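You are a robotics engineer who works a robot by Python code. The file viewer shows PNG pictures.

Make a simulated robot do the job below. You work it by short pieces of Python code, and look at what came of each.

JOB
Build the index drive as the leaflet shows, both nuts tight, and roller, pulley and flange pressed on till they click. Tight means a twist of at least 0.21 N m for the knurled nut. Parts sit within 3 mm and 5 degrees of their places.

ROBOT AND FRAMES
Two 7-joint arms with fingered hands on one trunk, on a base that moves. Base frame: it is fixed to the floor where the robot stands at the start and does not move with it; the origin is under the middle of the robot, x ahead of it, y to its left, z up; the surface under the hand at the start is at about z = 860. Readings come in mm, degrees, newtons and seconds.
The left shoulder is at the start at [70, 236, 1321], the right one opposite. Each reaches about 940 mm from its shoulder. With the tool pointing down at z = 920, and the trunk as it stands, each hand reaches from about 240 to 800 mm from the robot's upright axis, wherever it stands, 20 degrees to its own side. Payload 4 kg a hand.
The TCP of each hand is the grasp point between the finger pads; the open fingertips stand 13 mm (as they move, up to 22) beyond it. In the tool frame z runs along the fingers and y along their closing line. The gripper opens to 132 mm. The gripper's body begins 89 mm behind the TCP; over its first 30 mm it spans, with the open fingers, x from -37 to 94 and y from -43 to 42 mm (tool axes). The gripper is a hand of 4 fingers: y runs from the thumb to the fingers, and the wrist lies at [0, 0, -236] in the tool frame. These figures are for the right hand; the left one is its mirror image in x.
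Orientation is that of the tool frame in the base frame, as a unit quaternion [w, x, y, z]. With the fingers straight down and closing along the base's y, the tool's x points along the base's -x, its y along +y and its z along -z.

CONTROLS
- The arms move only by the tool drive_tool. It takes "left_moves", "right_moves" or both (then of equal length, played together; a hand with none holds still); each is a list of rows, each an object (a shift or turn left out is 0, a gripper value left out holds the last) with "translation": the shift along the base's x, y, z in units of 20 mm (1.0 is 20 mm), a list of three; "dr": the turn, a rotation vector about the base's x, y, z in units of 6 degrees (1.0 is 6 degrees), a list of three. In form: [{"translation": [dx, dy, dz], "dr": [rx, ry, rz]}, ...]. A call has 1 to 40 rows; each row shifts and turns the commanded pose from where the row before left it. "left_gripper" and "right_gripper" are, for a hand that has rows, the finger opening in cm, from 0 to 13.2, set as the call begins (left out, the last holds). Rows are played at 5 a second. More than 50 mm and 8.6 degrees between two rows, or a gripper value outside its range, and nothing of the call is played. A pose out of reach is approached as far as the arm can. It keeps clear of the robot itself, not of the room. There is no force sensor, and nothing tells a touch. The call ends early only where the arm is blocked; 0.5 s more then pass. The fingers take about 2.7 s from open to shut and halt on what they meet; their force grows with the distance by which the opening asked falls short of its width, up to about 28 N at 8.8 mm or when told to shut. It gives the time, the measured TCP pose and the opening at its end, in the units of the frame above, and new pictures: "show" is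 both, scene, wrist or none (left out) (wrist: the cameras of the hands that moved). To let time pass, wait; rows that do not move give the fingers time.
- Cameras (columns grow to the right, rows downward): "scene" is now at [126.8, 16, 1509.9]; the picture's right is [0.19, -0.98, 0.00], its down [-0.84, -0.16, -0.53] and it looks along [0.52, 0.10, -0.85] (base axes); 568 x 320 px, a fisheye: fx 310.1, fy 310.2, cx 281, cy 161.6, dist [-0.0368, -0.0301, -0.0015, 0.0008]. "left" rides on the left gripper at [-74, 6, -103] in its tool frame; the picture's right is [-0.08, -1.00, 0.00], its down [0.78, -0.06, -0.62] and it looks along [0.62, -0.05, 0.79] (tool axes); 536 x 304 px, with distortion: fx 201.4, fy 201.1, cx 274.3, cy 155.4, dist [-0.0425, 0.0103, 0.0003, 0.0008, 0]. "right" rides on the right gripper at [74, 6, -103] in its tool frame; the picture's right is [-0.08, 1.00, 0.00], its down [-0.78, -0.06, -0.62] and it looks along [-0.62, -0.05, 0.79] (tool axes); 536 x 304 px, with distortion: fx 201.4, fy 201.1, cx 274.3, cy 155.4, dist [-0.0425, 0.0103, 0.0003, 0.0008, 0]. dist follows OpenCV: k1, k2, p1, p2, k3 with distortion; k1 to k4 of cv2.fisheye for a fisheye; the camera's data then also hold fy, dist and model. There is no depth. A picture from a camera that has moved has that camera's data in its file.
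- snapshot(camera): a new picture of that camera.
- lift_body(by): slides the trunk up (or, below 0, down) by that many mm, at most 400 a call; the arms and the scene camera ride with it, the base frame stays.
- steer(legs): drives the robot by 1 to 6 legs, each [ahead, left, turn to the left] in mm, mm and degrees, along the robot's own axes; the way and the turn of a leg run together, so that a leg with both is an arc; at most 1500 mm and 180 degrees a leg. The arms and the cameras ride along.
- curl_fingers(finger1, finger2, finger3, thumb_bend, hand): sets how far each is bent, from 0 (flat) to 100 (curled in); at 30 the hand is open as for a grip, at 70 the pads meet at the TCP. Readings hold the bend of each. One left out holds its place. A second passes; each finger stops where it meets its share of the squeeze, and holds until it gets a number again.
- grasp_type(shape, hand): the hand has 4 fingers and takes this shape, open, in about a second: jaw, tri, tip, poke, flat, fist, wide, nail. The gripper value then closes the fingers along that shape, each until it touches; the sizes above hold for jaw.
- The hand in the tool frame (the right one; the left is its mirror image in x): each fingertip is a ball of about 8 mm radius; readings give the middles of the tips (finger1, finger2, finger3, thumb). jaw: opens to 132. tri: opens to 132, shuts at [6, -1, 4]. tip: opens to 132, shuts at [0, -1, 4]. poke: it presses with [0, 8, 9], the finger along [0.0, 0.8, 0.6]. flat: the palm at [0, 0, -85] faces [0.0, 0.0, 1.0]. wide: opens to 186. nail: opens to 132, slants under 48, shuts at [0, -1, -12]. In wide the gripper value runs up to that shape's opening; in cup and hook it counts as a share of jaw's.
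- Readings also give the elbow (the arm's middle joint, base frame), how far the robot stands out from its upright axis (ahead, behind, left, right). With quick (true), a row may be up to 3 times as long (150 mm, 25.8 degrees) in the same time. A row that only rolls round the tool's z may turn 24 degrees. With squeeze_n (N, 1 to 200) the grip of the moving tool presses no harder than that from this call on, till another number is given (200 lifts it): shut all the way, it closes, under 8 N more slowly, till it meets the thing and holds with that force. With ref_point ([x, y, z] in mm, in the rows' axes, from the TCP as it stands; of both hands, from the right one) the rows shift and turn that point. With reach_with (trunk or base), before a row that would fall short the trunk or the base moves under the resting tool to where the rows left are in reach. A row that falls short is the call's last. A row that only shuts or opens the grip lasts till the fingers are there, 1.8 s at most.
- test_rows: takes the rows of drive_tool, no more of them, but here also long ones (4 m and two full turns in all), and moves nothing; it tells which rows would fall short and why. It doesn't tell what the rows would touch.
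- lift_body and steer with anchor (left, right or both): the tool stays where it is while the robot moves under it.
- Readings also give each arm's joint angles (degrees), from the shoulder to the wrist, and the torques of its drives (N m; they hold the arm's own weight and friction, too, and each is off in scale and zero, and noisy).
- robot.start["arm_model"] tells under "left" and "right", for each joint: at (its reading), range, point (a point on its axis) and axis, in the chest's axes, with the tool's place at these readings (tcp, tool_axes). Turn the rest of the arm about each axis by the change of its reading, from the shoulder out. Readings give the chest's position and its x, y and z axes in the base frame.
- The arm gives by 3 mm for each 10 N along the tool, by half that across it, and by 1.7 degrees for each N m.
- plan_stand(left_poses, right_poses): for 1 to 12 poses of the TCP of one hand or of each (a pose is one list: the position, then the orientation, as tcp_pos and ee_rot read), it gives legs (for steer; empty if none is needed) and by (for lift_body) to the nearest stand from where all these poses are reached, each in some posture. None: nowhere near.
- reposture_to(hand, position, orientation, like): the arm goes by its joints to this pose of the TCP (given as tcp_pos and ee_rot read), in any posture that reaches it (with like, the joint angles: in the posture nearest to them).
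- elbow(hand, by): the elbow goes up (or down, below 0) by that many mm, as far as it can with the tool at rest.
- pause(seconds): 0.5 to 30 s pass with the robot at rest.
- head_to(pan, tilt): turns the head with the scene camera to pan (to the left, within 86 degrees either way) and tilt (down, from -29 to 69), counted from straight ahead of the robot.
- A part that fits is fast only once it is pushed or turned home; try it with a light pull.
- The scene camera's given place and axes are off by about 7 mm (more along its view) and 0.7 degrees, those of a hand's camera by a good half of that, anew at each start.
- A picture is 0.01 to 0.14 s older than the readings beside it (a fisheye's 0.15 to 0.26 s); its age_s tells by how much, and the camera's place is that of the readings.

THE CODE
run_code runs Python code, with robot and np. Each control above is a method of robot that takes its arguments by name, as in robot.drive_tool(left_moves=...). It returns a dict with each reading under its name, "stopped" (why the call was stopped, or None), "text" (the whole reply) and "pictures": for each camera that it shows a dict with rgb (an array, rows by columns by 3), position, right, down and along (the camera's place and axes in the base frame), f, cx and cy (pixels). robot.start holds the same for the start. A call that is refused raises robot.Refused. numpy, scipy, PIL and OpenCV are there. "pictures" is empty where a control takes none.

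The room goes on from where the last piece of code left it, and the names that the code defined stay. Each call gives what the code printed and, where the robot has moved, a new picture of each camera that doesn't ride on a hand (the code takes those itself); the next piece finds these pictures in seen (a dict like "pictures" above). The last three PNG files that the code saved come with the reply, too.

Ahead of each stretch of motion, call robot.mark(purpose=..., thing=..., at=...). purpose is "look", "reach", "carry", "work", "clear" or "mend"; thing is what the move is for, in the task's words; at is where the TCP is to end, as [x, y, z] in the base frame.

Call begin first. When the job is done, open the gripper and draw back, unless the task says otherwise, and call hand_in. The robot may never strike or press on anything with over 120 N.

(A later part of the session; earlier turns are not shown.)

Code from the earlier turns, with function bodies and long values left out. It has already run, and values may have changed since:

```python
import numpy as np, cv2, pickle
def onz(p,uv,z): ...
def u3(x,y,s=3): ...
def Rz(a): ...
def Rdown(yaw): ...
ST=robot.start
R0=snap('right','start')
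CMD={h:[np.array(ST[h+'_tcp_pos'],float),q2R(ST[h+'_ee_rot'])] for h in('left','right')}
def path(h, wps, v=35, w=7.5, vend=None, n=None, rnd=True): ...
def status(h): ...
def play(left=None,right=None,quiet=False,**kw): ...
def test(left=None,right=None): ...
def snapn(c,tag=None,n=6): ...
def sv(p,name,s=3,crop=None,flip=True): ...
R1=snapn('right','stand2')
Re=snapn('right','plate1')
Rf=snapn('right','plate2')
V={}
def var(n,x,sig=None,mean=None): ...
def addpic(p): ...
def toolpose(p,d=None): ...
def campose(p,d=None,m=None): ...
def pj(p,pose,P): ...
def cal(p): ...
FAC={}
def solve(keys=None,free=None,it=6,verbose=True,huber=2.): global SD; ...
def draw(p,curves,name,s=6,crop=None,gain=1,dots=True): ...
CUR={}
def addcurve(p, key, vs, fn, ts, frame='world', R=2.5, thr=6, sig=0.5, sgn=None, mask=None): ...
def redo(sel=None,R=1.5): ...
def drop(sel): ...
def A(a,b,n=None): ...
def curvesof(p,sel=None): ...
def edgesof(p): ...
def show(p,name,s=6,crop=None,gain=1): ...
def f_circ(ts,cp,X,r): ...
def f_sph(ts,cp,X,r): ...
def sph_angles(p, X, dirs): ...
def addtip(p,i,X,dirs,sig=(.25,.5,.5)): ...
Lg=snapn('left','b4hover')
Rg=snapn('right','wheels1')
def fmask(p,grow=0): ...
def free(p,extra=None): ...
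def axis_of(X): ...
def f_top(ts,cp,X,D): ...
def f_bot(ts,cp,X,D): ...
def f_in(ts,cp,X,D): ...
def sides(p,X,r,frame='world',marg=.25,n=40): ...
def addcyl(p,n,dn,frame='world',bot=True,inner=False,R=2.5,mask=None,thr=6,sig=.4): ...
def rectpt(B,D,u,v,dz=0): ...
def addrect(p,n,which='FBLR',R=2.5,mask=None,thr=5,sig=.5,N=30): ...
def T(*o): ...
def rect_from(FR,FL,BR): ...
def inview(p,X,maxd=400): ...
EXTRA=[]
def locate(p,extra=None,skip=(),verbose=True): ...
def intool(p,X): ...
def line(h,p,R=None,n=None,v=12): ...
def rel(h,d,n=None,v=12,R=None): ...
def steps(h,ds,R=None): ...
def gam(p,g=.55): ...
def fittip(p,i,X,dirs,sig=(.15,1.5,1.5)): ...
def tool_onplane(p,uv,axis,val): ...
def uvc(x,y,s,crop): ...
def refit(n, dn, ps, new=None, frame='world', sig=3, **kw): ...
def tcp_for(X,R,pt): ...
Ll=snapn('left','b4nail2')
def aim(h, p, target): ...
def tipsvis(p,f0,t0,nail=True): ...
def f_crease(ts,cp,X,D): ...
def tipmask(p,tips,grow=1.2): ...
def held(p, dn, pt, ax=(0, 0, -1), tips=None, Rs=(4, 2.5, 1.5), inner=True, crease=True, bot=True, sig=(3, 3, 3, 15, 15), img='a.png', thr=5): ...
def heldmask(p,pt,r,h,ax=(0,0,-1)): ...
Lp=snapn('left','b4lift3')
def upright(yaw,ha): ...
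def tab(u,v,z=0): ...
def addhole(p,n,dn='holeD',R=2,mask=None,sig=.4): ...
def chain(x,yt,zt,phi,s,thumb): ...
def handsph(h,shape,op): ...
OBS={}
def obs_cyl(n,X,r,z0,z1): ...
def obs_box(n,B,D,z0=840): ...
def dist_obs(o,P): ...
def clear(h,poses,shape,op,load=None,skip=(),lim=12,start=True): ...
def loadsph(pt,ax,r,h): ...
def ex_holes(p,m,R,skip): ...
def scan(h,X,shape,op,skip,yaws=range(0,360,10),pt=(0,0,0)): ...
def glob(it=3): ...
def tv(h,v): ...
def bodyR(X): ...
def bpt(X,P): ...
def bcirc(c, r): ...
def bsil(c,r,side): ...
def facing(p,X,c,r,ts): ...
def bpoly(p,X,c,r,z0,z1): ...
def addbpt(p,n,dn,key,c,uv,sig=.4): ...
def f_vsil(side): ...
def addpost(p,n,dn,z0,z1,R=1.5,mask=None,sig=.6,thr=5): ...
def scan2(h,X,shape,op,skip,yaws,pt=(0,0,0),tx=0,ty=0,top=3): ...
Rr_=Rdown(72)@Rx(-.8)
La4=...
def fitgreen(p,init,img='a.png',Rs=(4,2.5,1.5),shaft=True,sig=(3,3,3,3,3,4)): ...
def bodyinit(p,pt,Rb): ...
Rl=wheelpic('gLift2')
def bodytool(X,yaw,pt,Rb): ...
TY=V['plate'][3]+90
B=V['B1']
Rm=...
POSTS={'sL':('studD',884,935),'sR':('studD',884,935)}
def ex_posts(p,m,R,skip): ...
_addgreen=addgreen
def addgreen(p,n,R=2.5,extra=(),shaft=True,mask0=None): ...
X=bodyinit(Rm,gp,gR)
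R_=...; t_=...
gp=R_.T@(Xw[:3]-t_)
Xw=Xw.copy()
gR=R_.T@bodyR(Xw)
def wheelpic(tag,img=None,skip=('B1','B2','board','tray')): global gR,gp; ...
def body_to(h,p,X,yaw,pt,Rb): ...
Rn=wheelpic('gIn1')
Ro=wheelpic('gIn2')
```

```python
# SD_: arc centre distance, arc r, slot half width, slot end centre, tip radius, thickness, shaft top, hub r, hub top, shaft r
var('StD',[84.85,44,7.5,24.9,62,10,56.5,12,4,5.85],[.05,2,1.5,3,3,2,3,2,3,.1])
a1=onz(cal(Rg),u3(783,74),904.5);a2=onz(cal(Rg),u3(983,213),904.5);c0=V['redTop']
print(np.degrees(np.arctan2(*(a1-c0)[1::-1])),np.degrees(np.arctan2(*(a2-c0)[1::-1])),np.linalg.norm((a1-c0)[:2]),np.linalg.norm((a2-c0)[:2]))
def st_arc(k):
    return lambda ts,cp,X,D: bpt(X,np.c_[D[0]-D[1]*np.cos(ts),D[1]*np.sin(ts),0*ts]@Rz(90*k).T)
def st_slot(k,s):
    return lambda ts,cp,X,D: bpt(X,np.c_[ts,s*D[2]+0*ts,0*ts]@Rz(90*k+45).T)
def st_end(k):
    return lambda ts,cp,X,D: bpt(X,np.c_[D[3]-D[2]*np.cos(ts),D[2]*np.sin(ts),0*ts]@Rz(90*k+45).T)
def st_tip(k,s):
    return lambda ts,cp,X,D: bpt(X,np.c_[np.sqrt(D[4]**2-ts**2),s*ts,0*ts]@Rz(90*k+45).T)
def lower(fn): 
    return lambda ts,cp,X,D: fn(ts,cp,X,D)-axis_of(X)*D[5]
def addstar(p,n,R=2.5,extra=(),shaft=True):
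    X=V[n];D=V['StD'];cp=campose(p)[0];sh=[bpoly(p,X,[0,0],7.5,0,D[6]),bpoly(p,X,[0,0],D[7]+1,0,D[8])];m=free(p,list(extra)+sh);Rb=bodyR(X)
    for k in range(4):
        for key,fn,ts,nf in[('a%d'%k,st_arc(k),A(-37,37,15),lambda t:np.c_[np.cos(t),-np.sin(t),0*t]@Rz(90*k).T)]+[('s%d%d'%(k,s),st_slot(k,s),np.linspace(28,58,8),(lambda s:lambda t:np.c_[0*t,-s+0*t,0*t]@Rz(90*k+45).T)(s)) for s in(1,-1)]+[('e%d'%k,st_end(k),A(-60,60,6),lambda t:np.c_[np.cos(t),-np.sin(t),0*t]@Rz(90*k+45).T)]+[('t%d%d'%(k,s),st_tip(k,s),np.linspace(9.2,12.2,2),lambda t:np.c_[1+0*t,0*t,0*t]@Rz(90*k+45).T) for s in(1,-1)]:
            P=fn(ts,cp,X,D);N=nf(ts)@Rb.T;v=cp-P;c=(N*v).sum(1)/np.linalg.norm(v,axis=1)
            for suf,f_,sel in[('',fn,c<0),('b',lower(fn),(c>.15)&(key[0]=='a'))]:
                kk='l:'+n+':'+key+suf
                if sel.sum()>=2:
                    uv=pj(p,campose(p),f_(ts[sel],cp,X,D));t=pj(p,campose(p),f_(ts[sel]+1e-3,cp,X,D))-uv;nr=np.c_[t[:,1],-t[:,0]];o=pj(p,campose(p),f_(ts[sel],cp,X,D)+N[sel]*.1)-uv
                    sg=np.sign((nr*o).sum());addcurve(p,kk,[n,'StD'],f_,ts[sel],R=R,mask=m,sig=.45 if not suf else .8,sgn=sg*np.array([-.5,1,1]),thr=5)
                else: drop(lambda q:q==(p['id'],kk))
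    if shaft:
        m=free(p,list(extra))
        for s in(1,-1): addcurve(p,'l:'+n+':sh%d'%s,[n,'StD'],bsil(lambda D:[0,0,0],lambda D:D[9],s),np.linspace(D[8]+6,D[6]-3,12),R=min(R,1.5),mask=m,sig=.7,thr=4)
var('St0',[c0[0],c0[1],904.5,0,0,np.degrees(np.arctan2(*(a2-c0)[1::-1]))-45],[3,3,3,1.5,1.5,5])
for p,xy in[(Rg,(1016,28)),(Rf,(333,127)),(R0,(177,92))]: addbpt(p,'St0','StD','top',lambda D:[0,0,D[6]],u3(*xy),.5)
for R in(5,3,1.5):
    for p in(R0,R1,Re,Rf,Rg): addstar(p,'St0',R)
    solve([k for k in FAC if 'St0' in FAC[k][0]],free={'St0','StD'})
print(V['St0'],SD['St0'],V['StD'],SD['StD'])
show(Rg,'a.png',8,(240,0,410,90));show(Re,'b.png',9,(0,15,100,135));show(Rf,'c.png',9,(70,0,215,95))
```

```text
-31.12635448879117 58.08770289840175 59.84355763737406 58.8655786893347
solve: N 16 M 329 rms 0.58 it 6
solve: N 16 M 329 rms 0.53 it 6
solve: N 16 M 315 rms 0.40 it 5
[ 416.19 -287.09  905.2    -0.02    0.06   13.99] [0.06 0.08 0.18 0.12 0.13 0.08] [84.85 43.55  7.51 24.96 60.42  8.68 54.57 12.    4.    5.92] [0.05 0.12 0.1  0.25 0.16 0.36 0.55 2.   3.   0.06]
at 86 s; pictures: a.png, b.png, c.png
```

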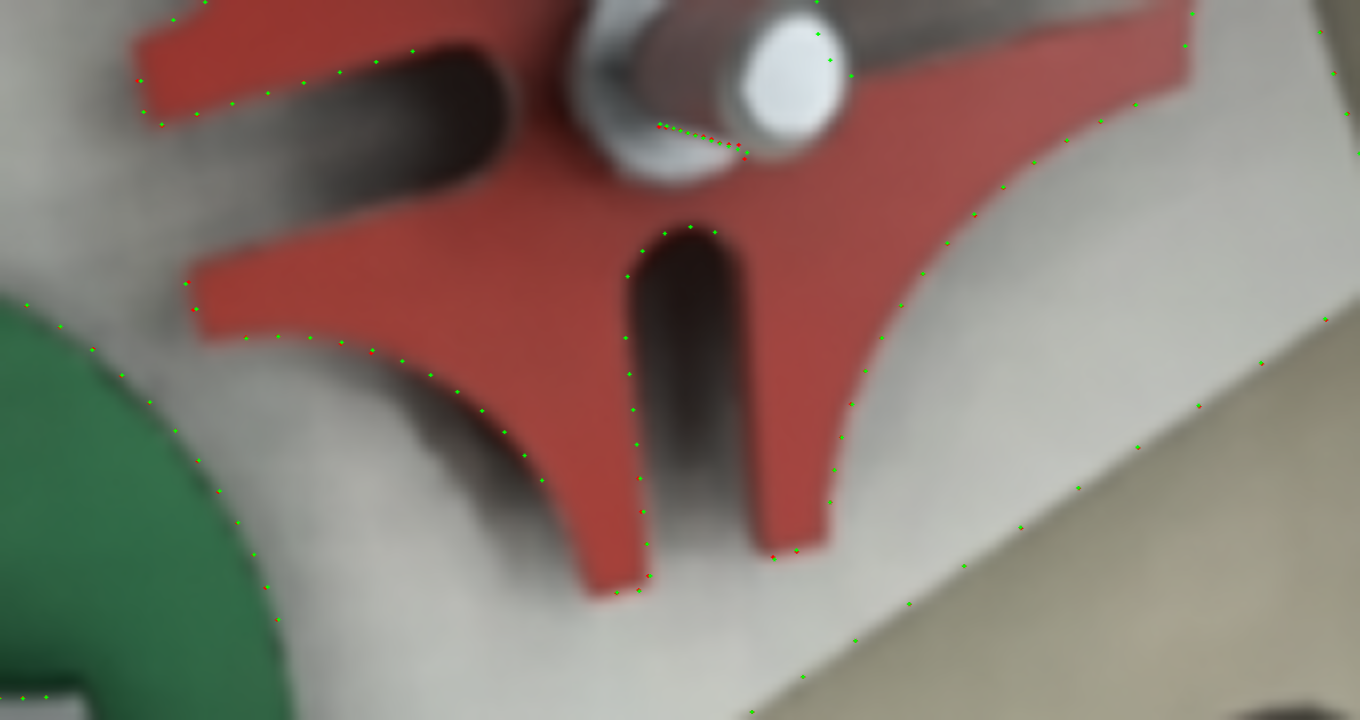

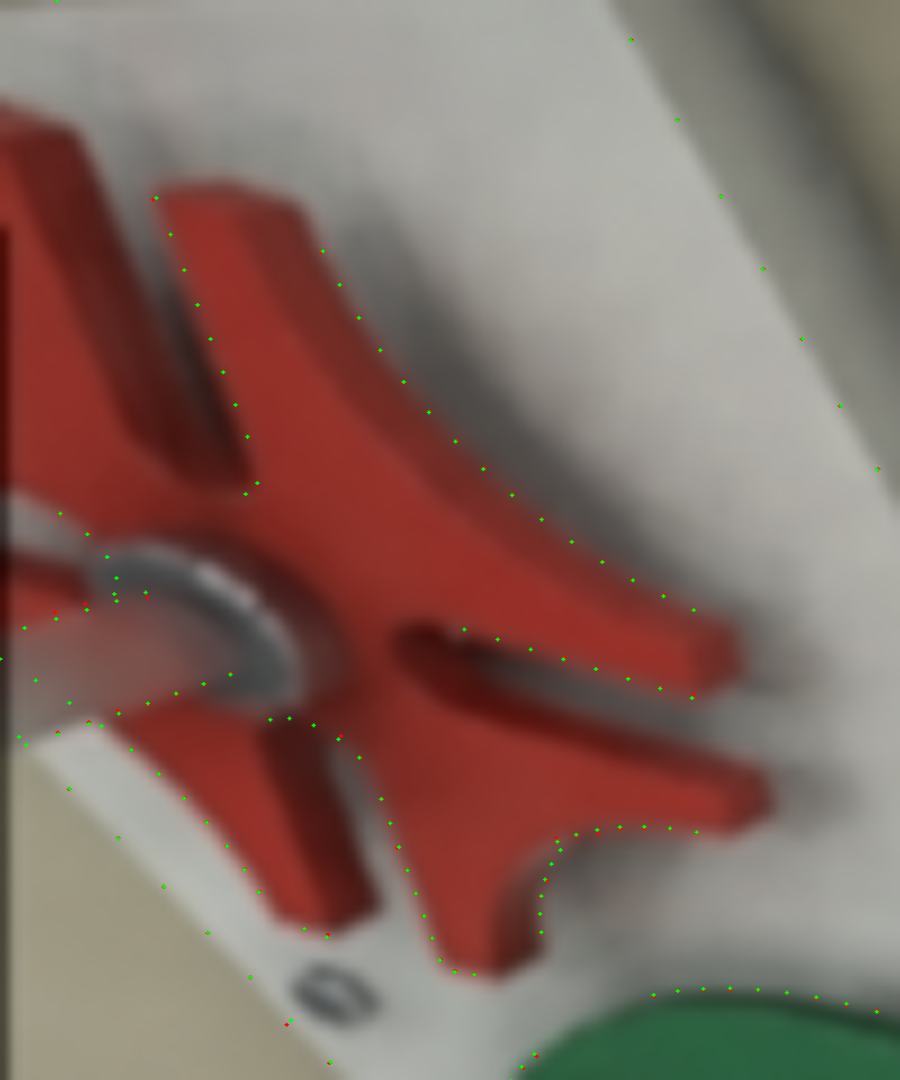

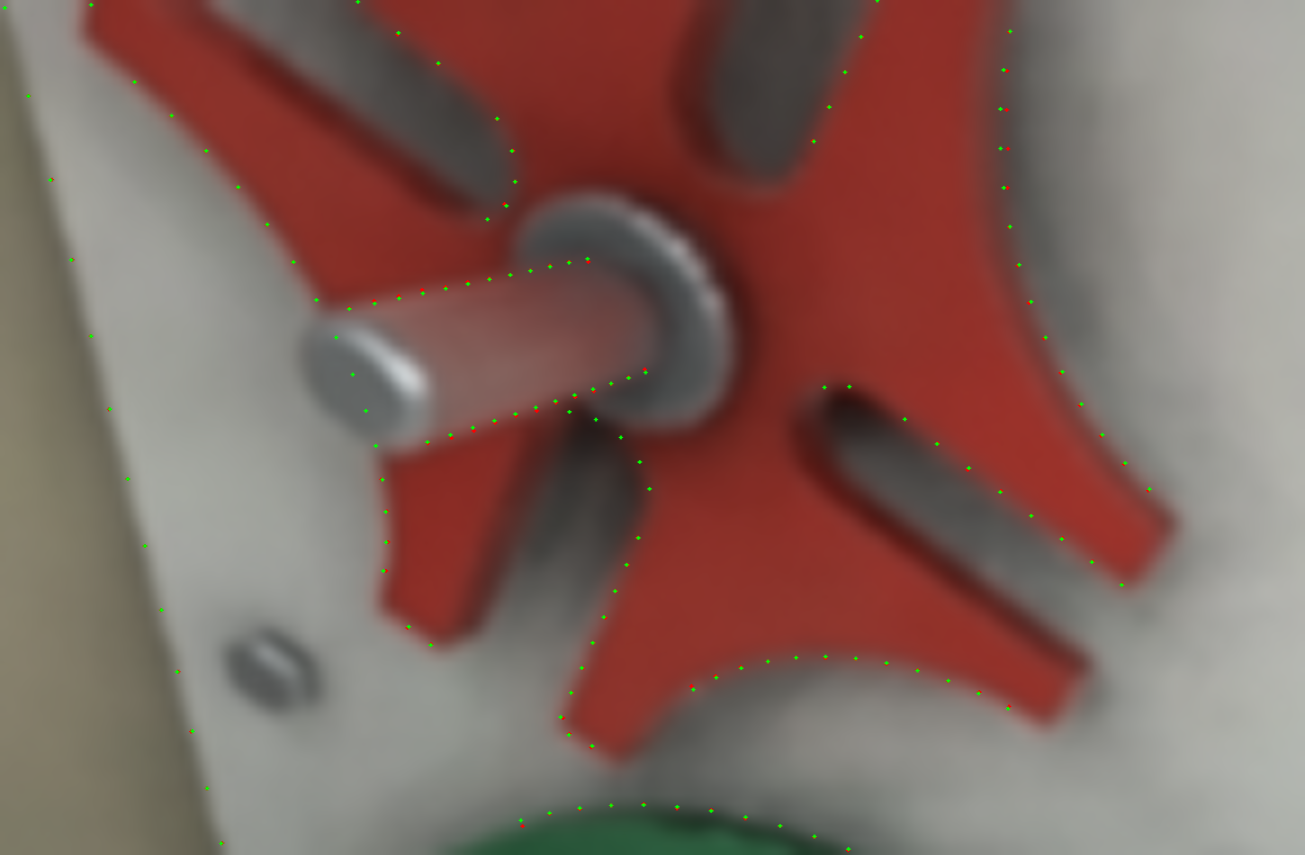

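```python
obs_cyl('gshaft',V['h1'],6.5,880,966);obs_cyl('gdisc',V['h1'],72,891,898);obs_cyl('gcam',V['h1'],43.2,891,910.5)
robot.mark(purpose='clear',thing='crank wheel',at=[468,110,988])
play(right=steps('right',[.8,.8]),right_gripper=7.3);print(ST['right_fingertips'])
pr=path('right',[(CMD['right'][0]+[0,0,72],None),([*tab(0,5)[:2],992],Rdown(-6))],v=25)
clear('right',pr,'jaw',73,skip=['gcam'])
if test(right=pr): play(right=pr)
Rq=snapn('right','gPlaced');X=np.array([471.2,141.8,897.8,0,0,83.8]);addpic(Rq)
locate(Rq,skip=['B1','board','tray'],extra=[bpoly(Rq,X,[0,0],74,-6,0),bpoly(Rq,X,[0,0],7,0,68)])
var('G1',X,[2,2,2,2,2,4])
for R in(3,1.5): addgreen(Rq,'G1',R);solve([k for k in FAC if 'G1' in FAC[k][0]],free={'G1'})
print(V['G1'],SD['G1']);show(gam(Rq,.8),'a.png',3)
var('roller2',V['roller'],[2,2,.15]);refit('roller2','rollD',[La4]);print(V['roller']);c=pj(La4,campose(La4),V['roller'])[0]
draw(gam(La4,.8),edgesof(La4)+curvesof(La4,lambda k:'roller' in k),'b.png',16,(c[0]-40,c[1]-25,c[0]+50,c[1]+35))
```

```text
right t 87.6 meas [469.2 132.8 913.6] d [-0.86 -0.82  0.4 ] dR [-0.25 -0.14 -0.28] yaw -6.9 grip 72.1 q [ 103.   -1. -110.  104.  -66.    8.  106.] tq [15.93, 1.66, 6.88, -2.63, 0.47, -0.35, 0.03]
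[[23.7, 45.9, 5.3], [-0.4, 45.6, 4.4], [-22.8, 45.5, 5.1], [-0.1, -43.6, 4.4]]
clearance {'gdisc': (np.float64(1.1), 0, [0.0, -46.0, 4.0])}
every row is in reach
right t 89.3 meas [467.2 106.4 992.5] d [0.32 1.7  0.5 ] dR [ 0.12  0.11 -0.19] yaw -6.2 grip 72.1 q [ 112.    4. -103.  110.  -72.   16.  106.] tq [15.91, 2.71, 7.33, -3.86, 0.16, -0.22, 0.13]
solve: N 6 M 143 rms 0.43 it 4
tool [466.52 105.51 992.04] fit-cmd [-0.36  0.81  0.04] [ 0.15  0.11 -0.13] sd [0.13 0.18 0.11 0.05 0.07 0.03] d [-0.19 -1.05 -0.51  0.07  0.04 -0.01]
solve: N 6 M 79 rms 0.49 it 6
solve: N 6 M 78 rms 0.37 it 6
[470.99 142.4  898.45   0.49  -0.    82.36] [0.17 0.1  0.4  0.26 0.19 0.39]
roller2 [572.85 496.05 885.06] [0.1  0.14 0.15]
[572.78 496.44 884.94]
at 89 s; pictures: scene, a.png, b.png
```

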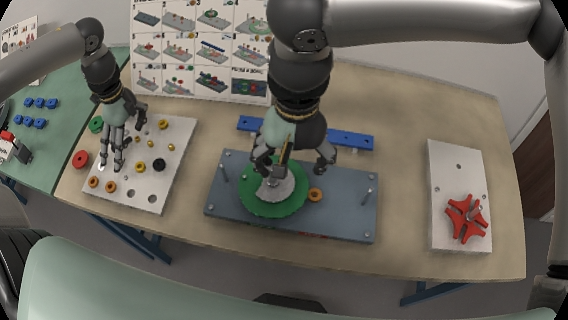

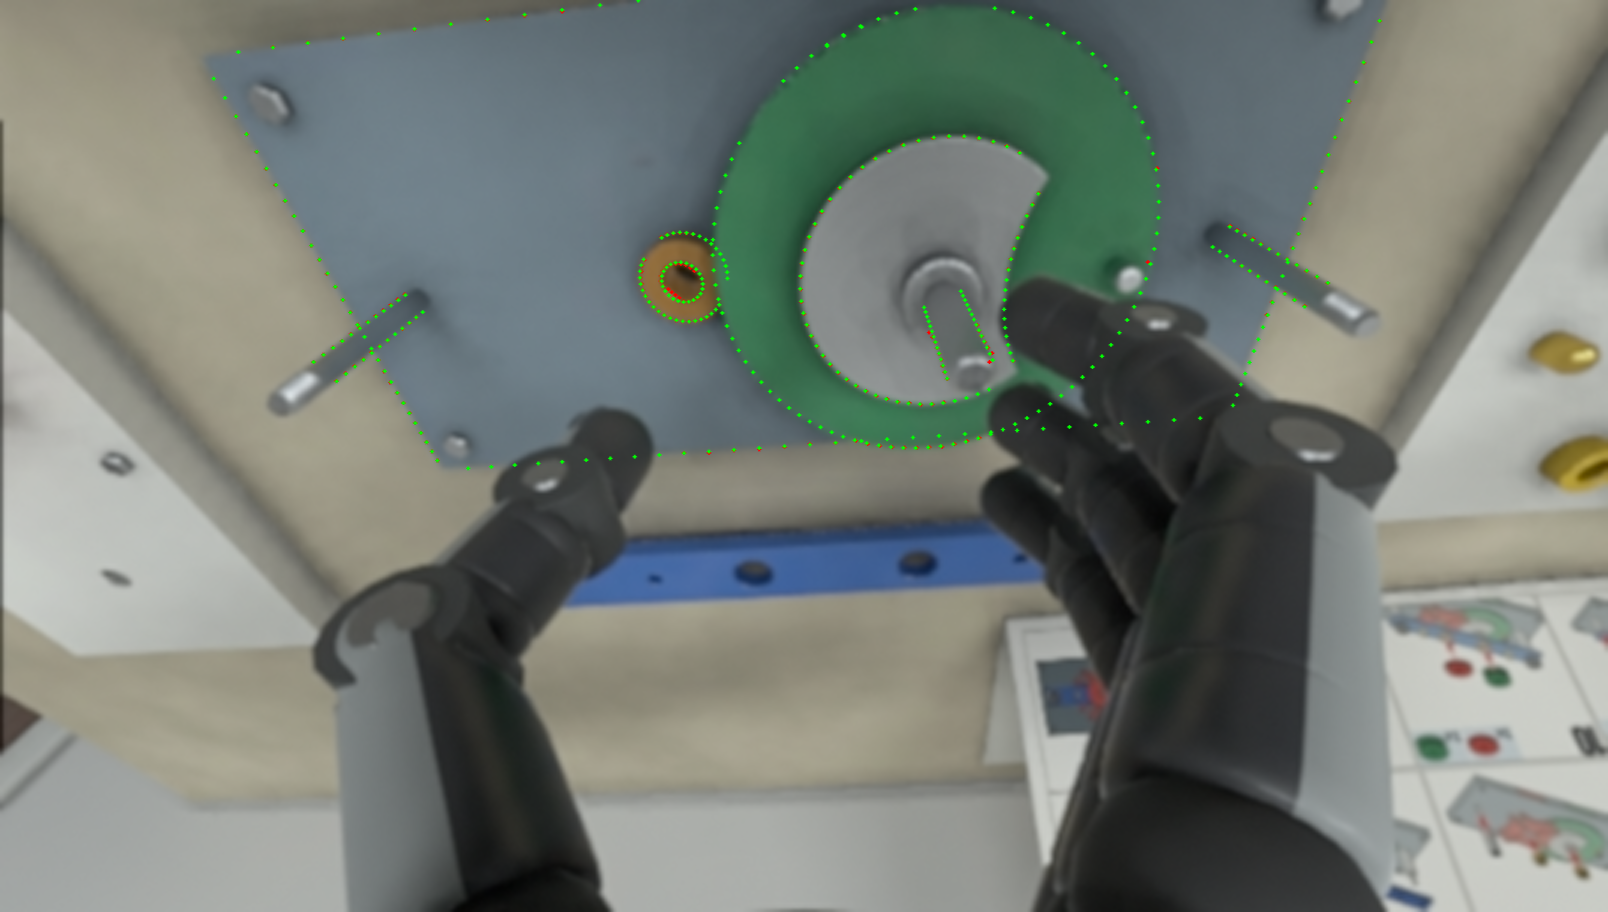

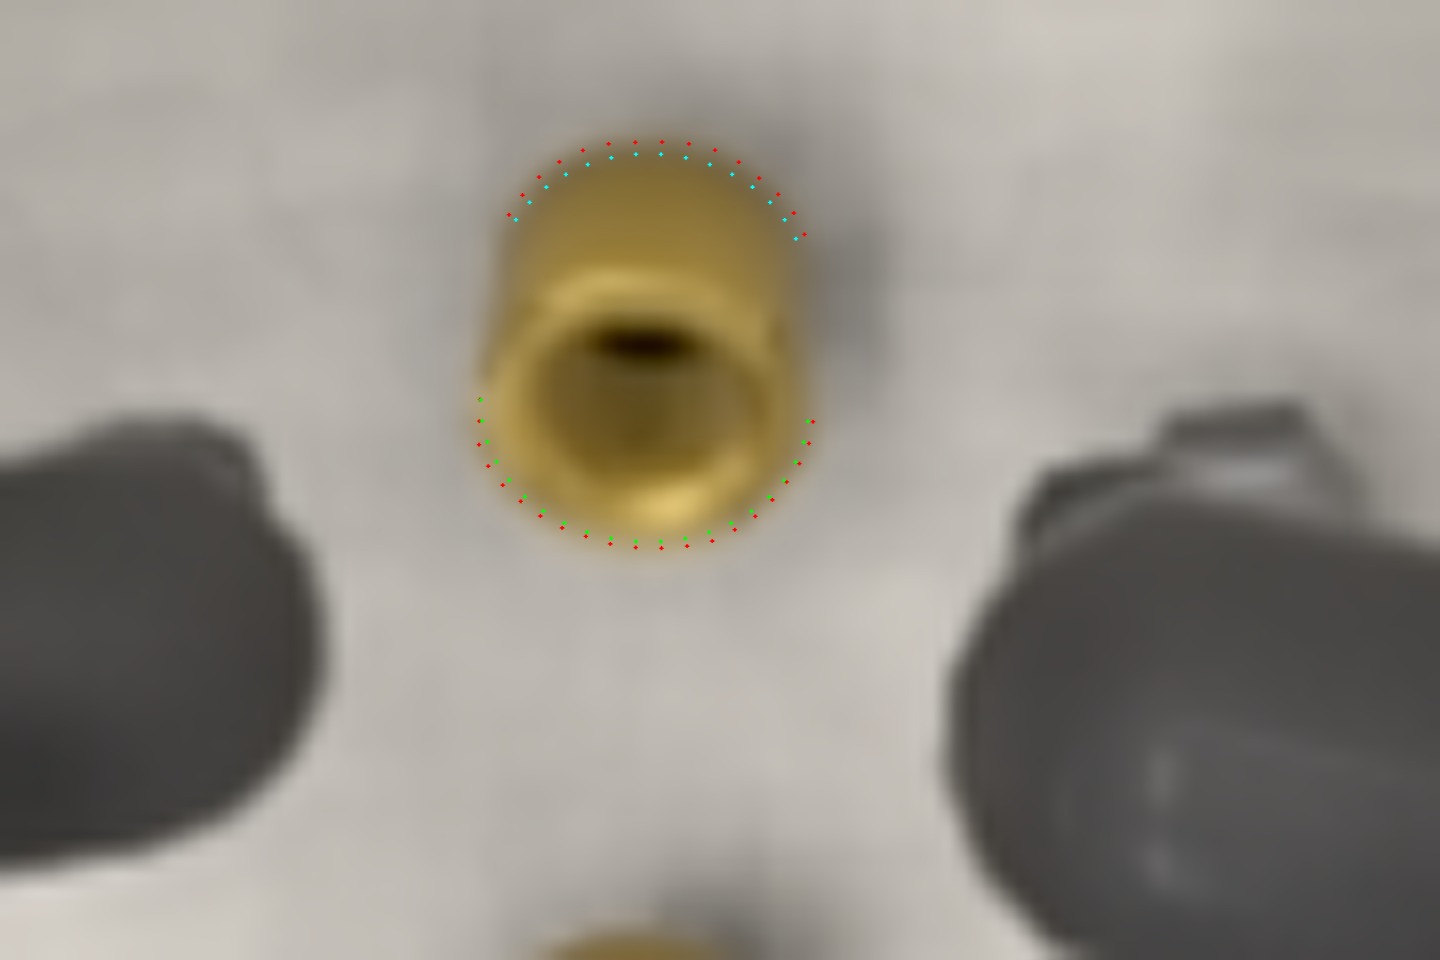

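```python
drop(lambda k:':roller2:' in k[1])
drop(lambda k:':roller:' in k[1] and k[0] in(Lg['id'],Lp['id'],Ll['id']))
addcyl(La4,'roller','rollD',sig=.2)
for R in(2,1.5):
    redo(lambda k:':roller:' in k[1],R=R);solve([k for k in FAC if 'roller' in FAC[k][0]],free={'roller','rollD'})
print(V['roller'],V['rollD'])
f,t=tipsvis(La4,[0,18.5,-11],[0,-21,-12])
Pr=tcp_for(V['roller'],Rr_,[0,-.9,-10]);Pr[2]=873.0
Ps=np.array([*tab(0,42.43-105.7)[:2],898.2+16.3])
robot.mark(purpose='reach',thing='roller (left hand); rim of the crank wheel, to steady it (right hand)',at=Pr.tolist())
pr=path('right',[(Ps+[0,0,72],Rdown(-6)),(Ps+[0,0,20],None),(Ps,None)],v=22)
pl=line('left',aim('left',La4,Pr),Rr_,n=len(pr))
clear('right',pr,'jaw',72);clear('left',pl,'nail',22,skip=['tray'],lim=5)
if test(pl,pr): play(pl,pr)
La5=snapn('left','rollDown');locate(La5,skip=['board','B1','B2','sL','sR']);f,t=tipsvis(La5,f,t)
var('roller3',V['roller'],[2,2,.1]);refit('roller3','rollD',[La5],mask=tipmask(La5,[(f,7.8),(t,9.3)]));print(intool(La5,V['roller3']))
draw(gam(La5,.8),edgesof(La5),'a.png',8,(170,100,390,200))
```

```text
solve: N 6 M 152 rms 0.64 it 6
solve: N 6 M 149 rms 0.58 it 5
[572.87 496.22 885.45] [ 7.01 10.35  3.8 ]
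tips [ -0.01  18.96 -10.08] [  0.   -21.07 -12.18] z 904.48 905.9 gap 23.03 mid -0.31
clearance {'studR': (np.float64(9.7), 8, [0.0, -57.0, -51.0]), 'gdisc': (np.float64(3.5), 8, [0.0, 44.0, 5.0]), 'gcam': (np.float64(9.1), 8, [0.0, 46.0, -0.0])}
clearance {'tb1': (np.float64(2.2), 8, [23.0, 101.0, -11.0]), 'tb2': (np.float64(-0.2), 8, [0.0, -21.0, -12.0]), 'roller': (np.float64(2.9), 8, [0.0, -21.0, -12.0]), 'tubeB': (np.float64(3.7), 5.3, [0.0, -56.0, -51.0])}
every row is in reach
left t 91.3 meas [571.8 496.  873.8] d [1.18 0.18 0.38] dR [-0.03  0.11 -0.07] yaw 71.9 grip 22.2 q [ 110.   67. -129.  101.  -69.    4.  -71.] tq [11.97, -6.19, 10.06, -0.62, -0.1, 0.22, 0.11]
right t 91.3 meas [460.7  35.2 913.9] d [ 0.84 -1.59 -0.6 ] dR [ 0.01  0.23 -0.19] yaw -6.2 grip 72.1 q [ 105.   13. -112.  116.  -67.    5.  102.] tq [16.93, 1.76, 7.52, -1.73, 0.38, -0.37, 0.07]
solve: N 6 M 134 rms 0.64 it 4
tool [572.03 496.15 874.67] fit-cmd [1.4  0.33 1.25] [-0.07  0.14 -0.14] sd [0.06 0.06 0.06 0.03 0.04 0.04] d [ 0.53  0.87  0.37 -0.03  0.1  -0.06]
tips [ -0.01  18.91 -10.01] [  0.01 -20.68 -12.37] z 884.98 886.71 gap 22.60 mid -0.14
roller3 [572.69 496.19 885.47] [0.08 0.11 0.1 ]
[ -0.22  -0.45 -10.81]
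at 91 s; pictures: scene, a.png
```

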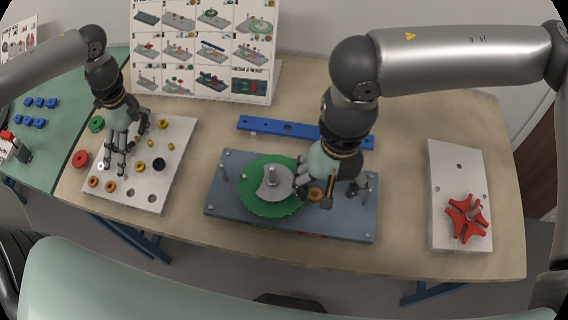

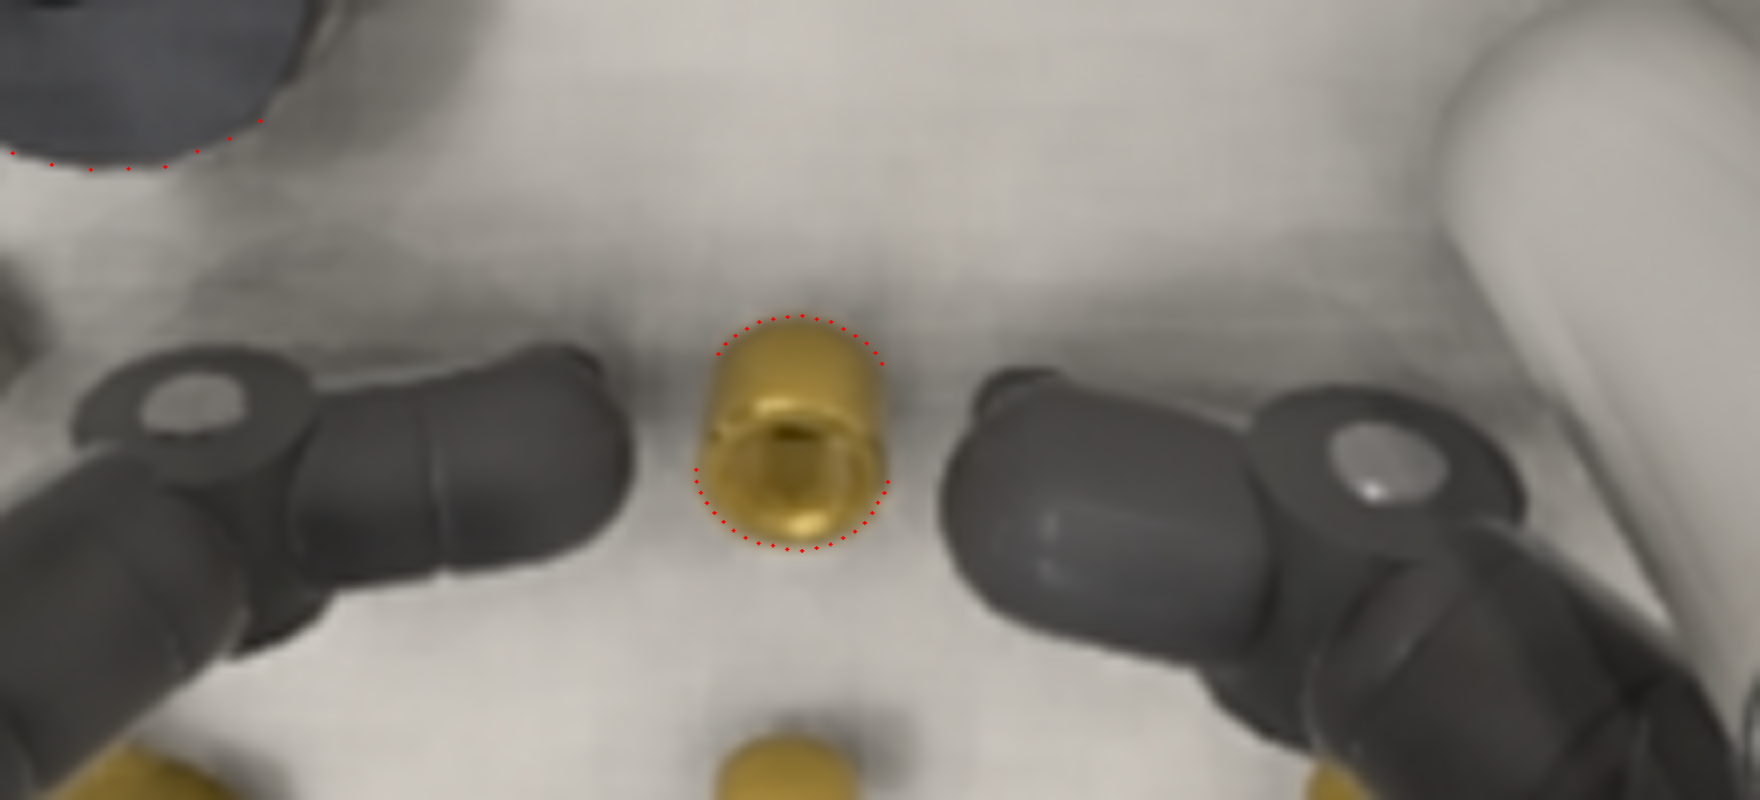

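```python
import inspect
print(status('left')); print(status('right'))
```

```text
left t 91.3 meas [571.8 496.  873.8] d [1.18 0.18 0.38] dR [-0.03  0.11 -0.07] yaw 71.9 grip 22.2 q [ 110.   67. -129.  101.  -69.    4.  -71.] tq [11.97, -6.19, 10.06, -0.62, -0.1, 0.22, 0.11]
None
right t 91.3 meas [460.7  35.2 913.9] d [ 0.84 -1.59 -0.6 ] dR [ 0.01  0.23 -0.19] yaw -6.2 grip 72.1 q [ 105.   13. -112.  116.  -67.    5.  102.] tq [16.93, 1.76, 7.52, -1.73, 0.38, -0.37, 0.07]
None
at 91 s; pictures: none, as the robot has not moved
```

```python
La=snapn('left');Sa=snapn('scene');Ra=snapn('right')
sv(gam(La,.7),'a.png',3);sv(Sa,'b.png',3);sv(gam(Ra,.7),'c.png',3)
print(ST['left_fingertips'],CMD['left'][0])
```

```text
[[-23.2, 103.2, -13.6], [0.4, 19.3, -11.3], [22.9, 99.9, -9.3], [-0.5, -21.1, -13.2]] [570.62 495.82 873.42]
at 91 s; pictures: a.png, b.png, c.png
```

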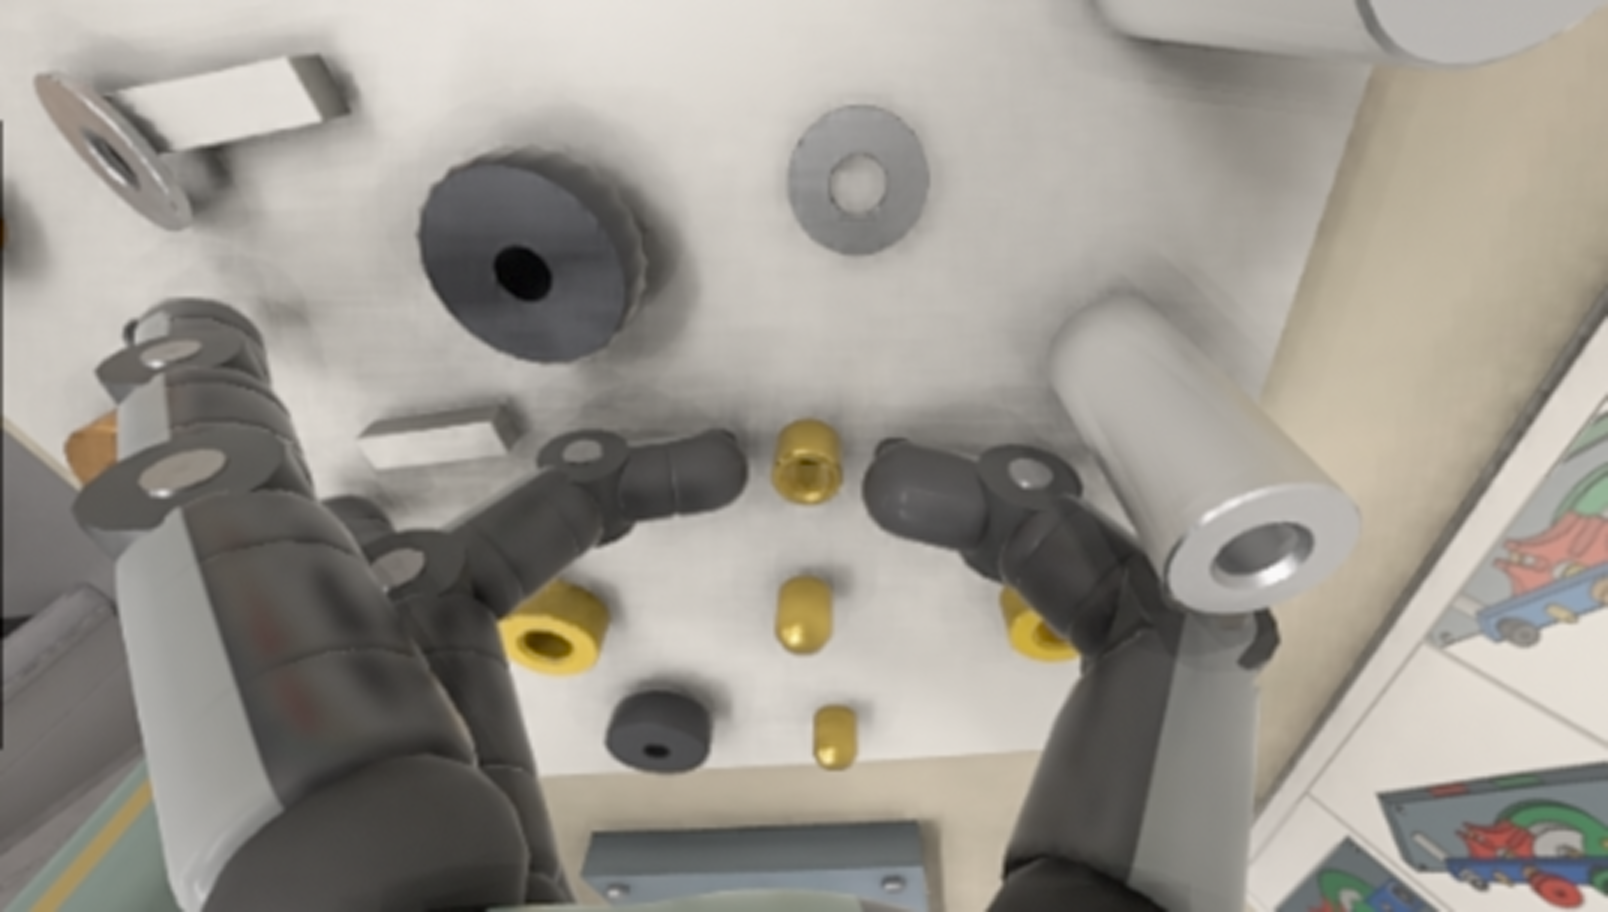

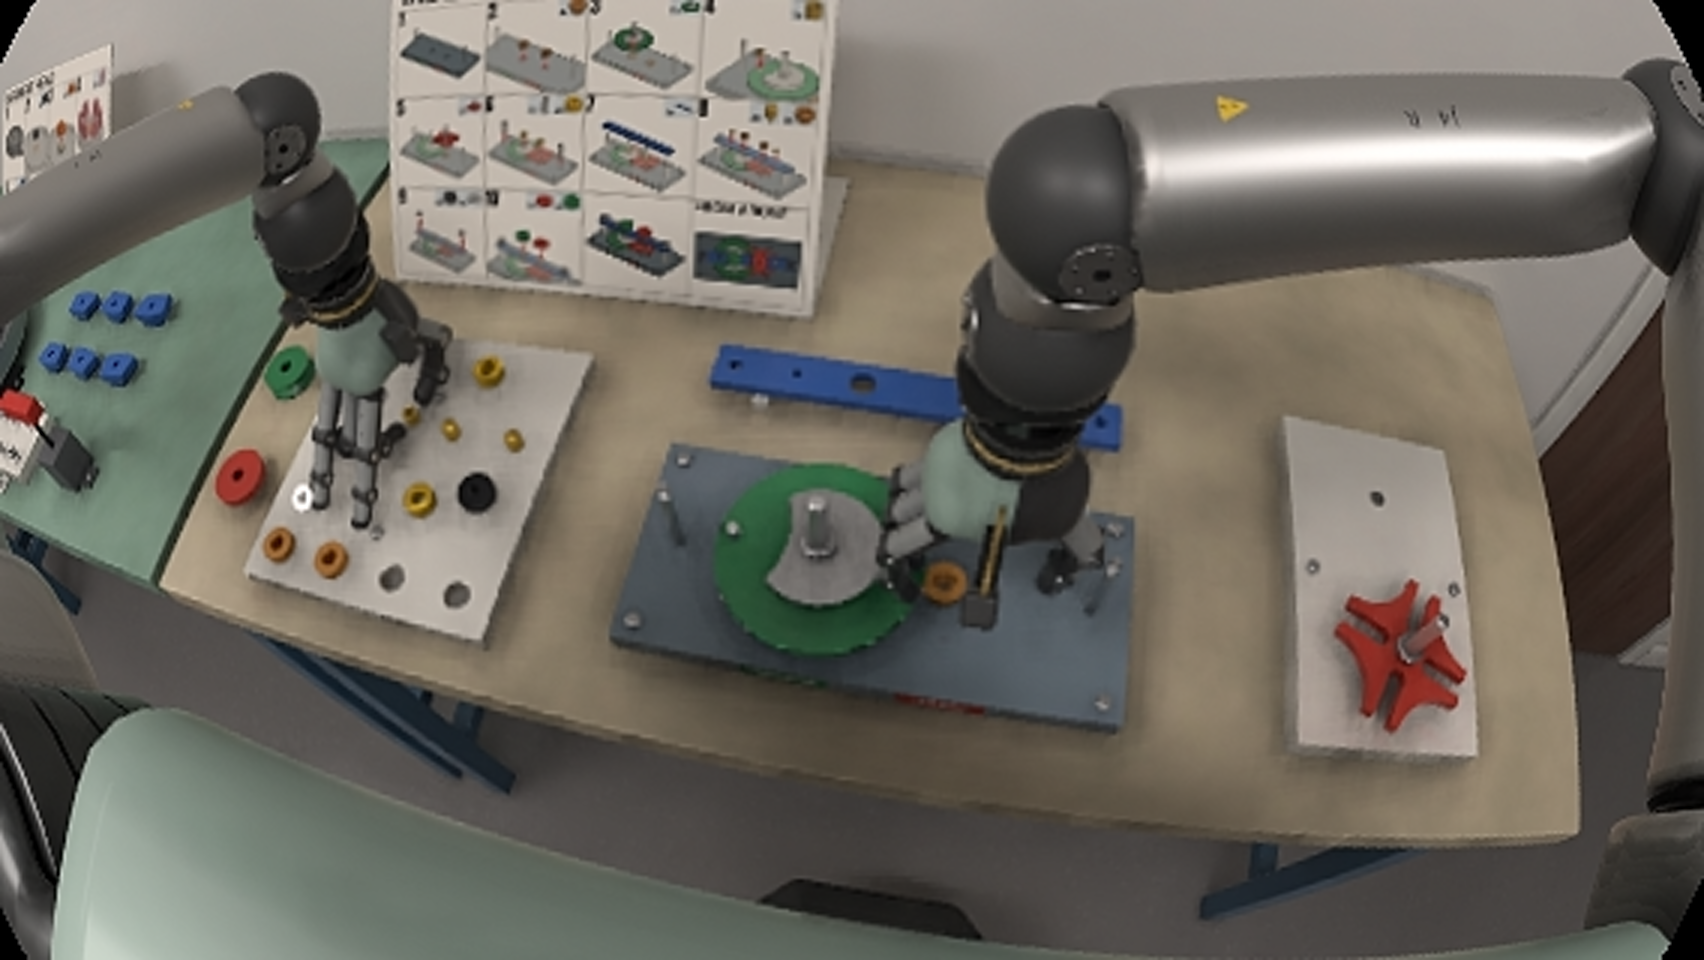

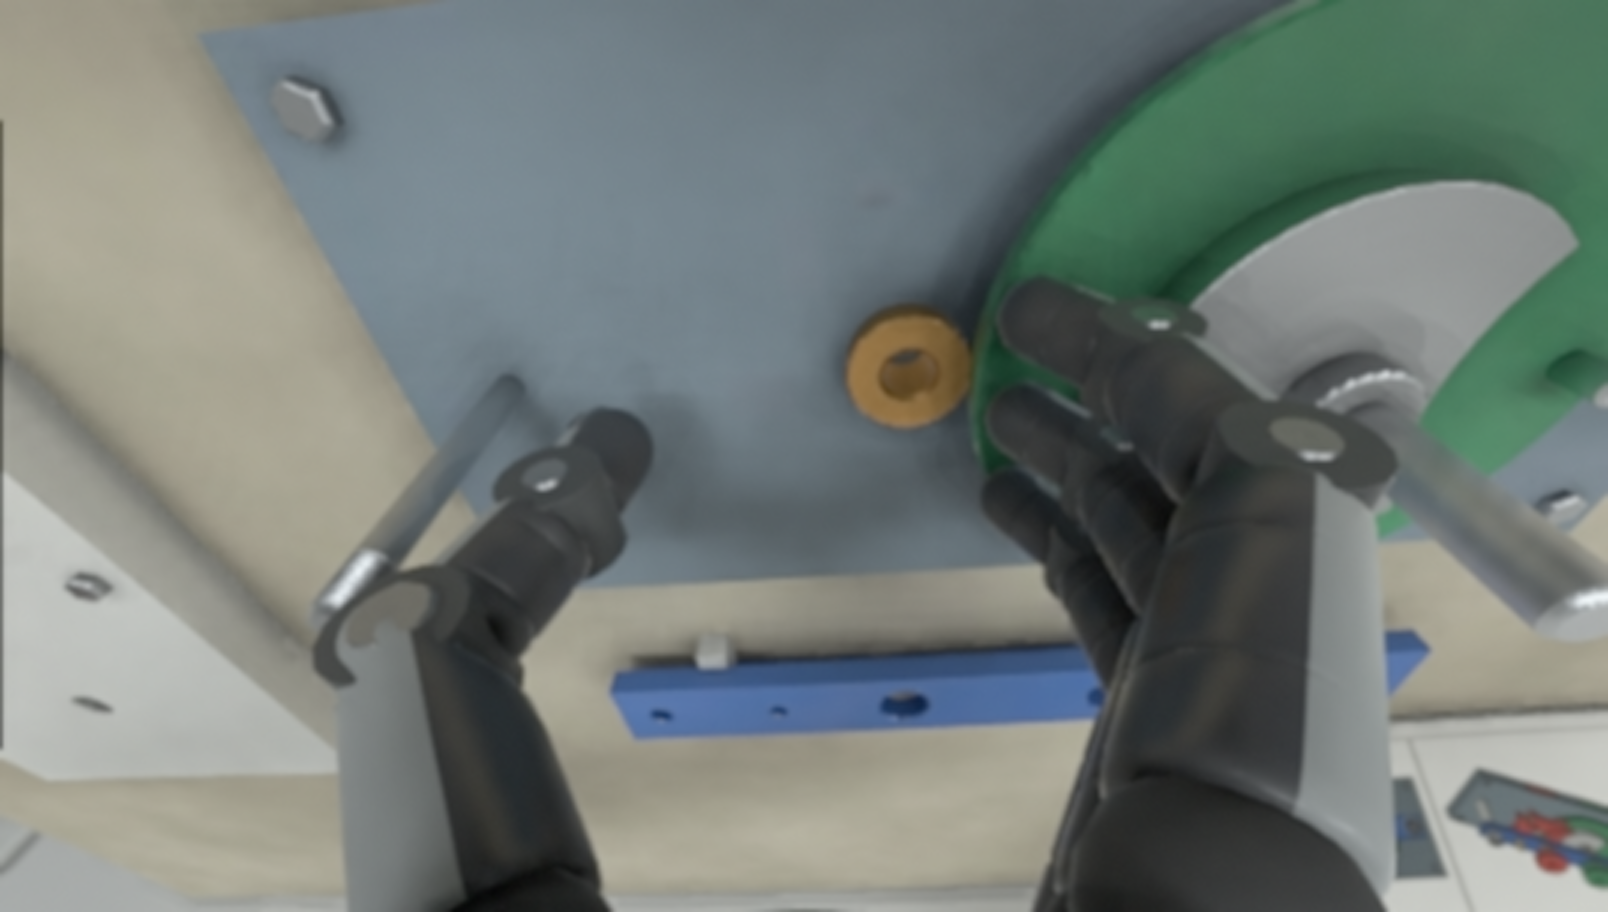

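```python
sv(gam(La,.6),'a.png',10,(190,120,350,200))
t,R=locate(La)
f,th=tipsvis(La,La['tips'][1],La['tips'][3])
print(V['rollD'],V['roller3'])
print([k for k in OBS])
```

```text
solve: N 6 M 134 rms 0.65 it 4
tool [572.03 496.15 874.67] fit-cmd [1.41 0.33 1.26] [-0.07  0.14 -0.14] sd [0.06 0.06 0.06 0.03 0.04 0.04] d [ 0.53  0.87  0.37 -0.03  0.1  -0.06]
tips [ 0.38 18.97 -9.6 ] [ -0.5  -20.6  -12.94] z 884.58 887.29 gap 22.57 mid -0.07
[ 7.01 10.35  3.8 ] [572.69 496.19 885.47]
['table', 'plate', 'tray', 'board', 'studL', 'studR', 'pbFL', 'pbBL', 'pbBR', 'pbFR', 'tb1', 'tb2', 'b1', 'b2', 'ringA', 'ringB', 'nutA', 'nutB', 'roller', 'tubeA', 'tubeB', 'red', 'green', 'washA', 'washB', 'oil1', 'oil2', 'bar', 'leaflet', 'rshaft', 'rdisc', 'B1', 'B2', 'rail1', 'rail2', 'gshaft', 'gdisc', 'gcam']
at 91 s; pictures: a.png
```

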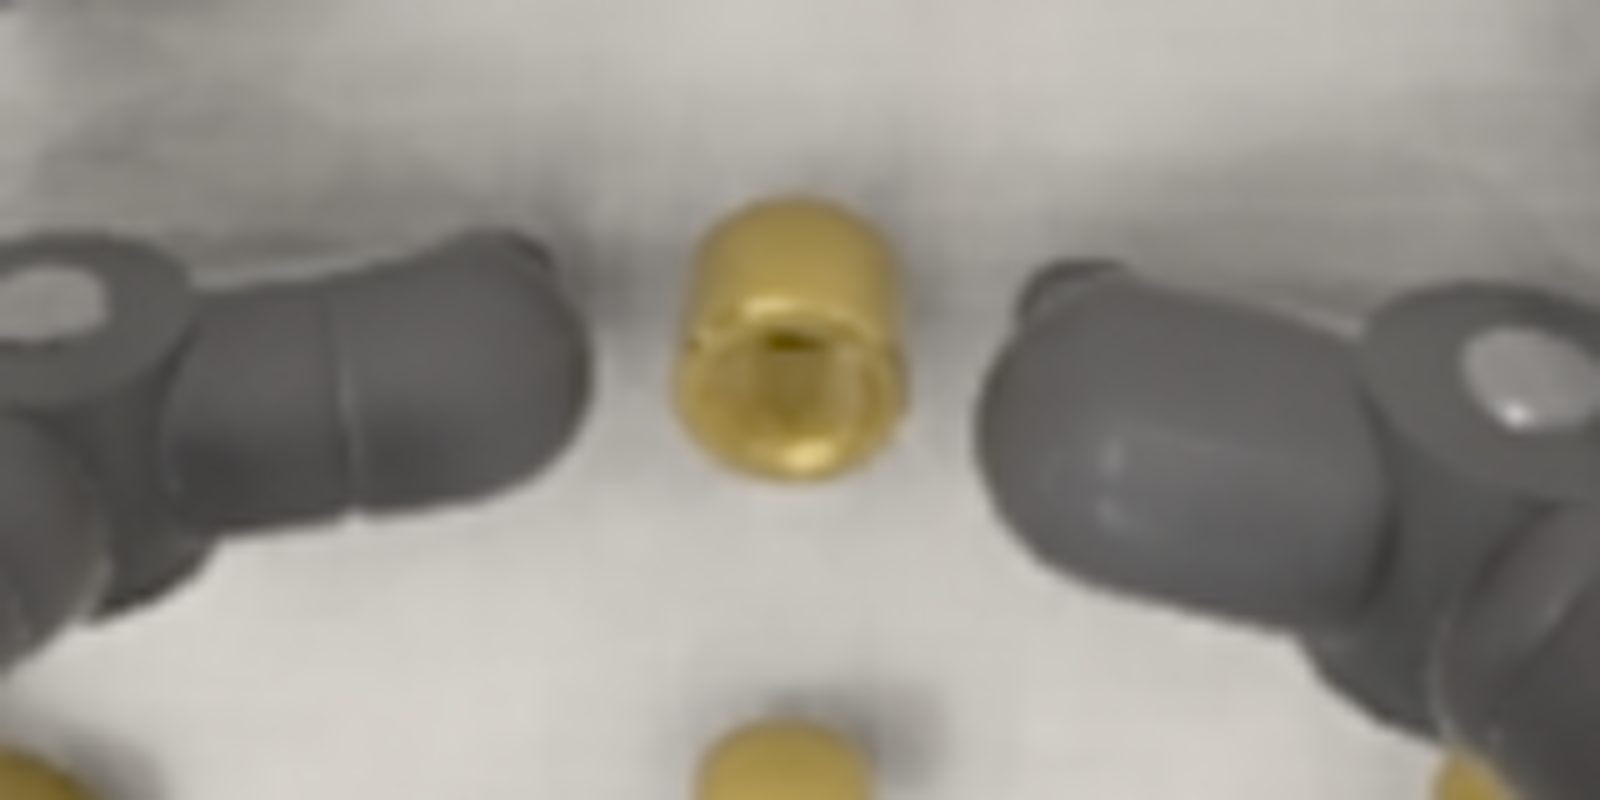

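```python
robot.mark(purpose='reach',thing='roller',at=[572,496.2,872.4])
play(left=steps('left',[-1.1,-1.1,0]),left_gripper=1.7,squeeze_n=8)
La=snapn('left');t,R=locate(La)
f,th=tipsvis(La,La['tips'][1],La['tips'][3]);print(La['tips'], intool(La,V['roller3']))
sv(gam(La,.6),'a.png',10,(190,120,350,200))
```

```text
left t 92.4 meas [570.1 495.2 872.8] d [-0.52 -0.62  1.58] dR [-0.05  0.52 -0.23] yaw 71.8 grip 15.9 q [ 109.   67. -129.  100.  -69.    4.  -71.] tq [11.65, -6.83, 10.28, -1.03, 0.2, -0.05, 0.17]
solve: N 6 M 132 rms 0.63 it 4
tool [570.8  495.79 873.02] fit-cmd [ 0.18 -0.03  1.81] [-0.05  0.51 -0.24] sd [0.06 0.06 0.05 0.03 0.03 0.04] d [ 0.84  0.48 -0.48  0.04  0.02 -0.03]
tips [ -0.4   15.5  -11.03] [ -0.02 -16.31 -13.27] z 884.39 885.93 gap 14.82 mid 0.34
[[-22.8  99.7 -10.3]
 [ -0.4  15.8 -11.1]
 [ 22.9 101.6 -11.3]
 [  0.  -15.6 -14.6]] [ -0.92  -1.39 -12.48]
at 92 s; pictures: scene, a.png
```

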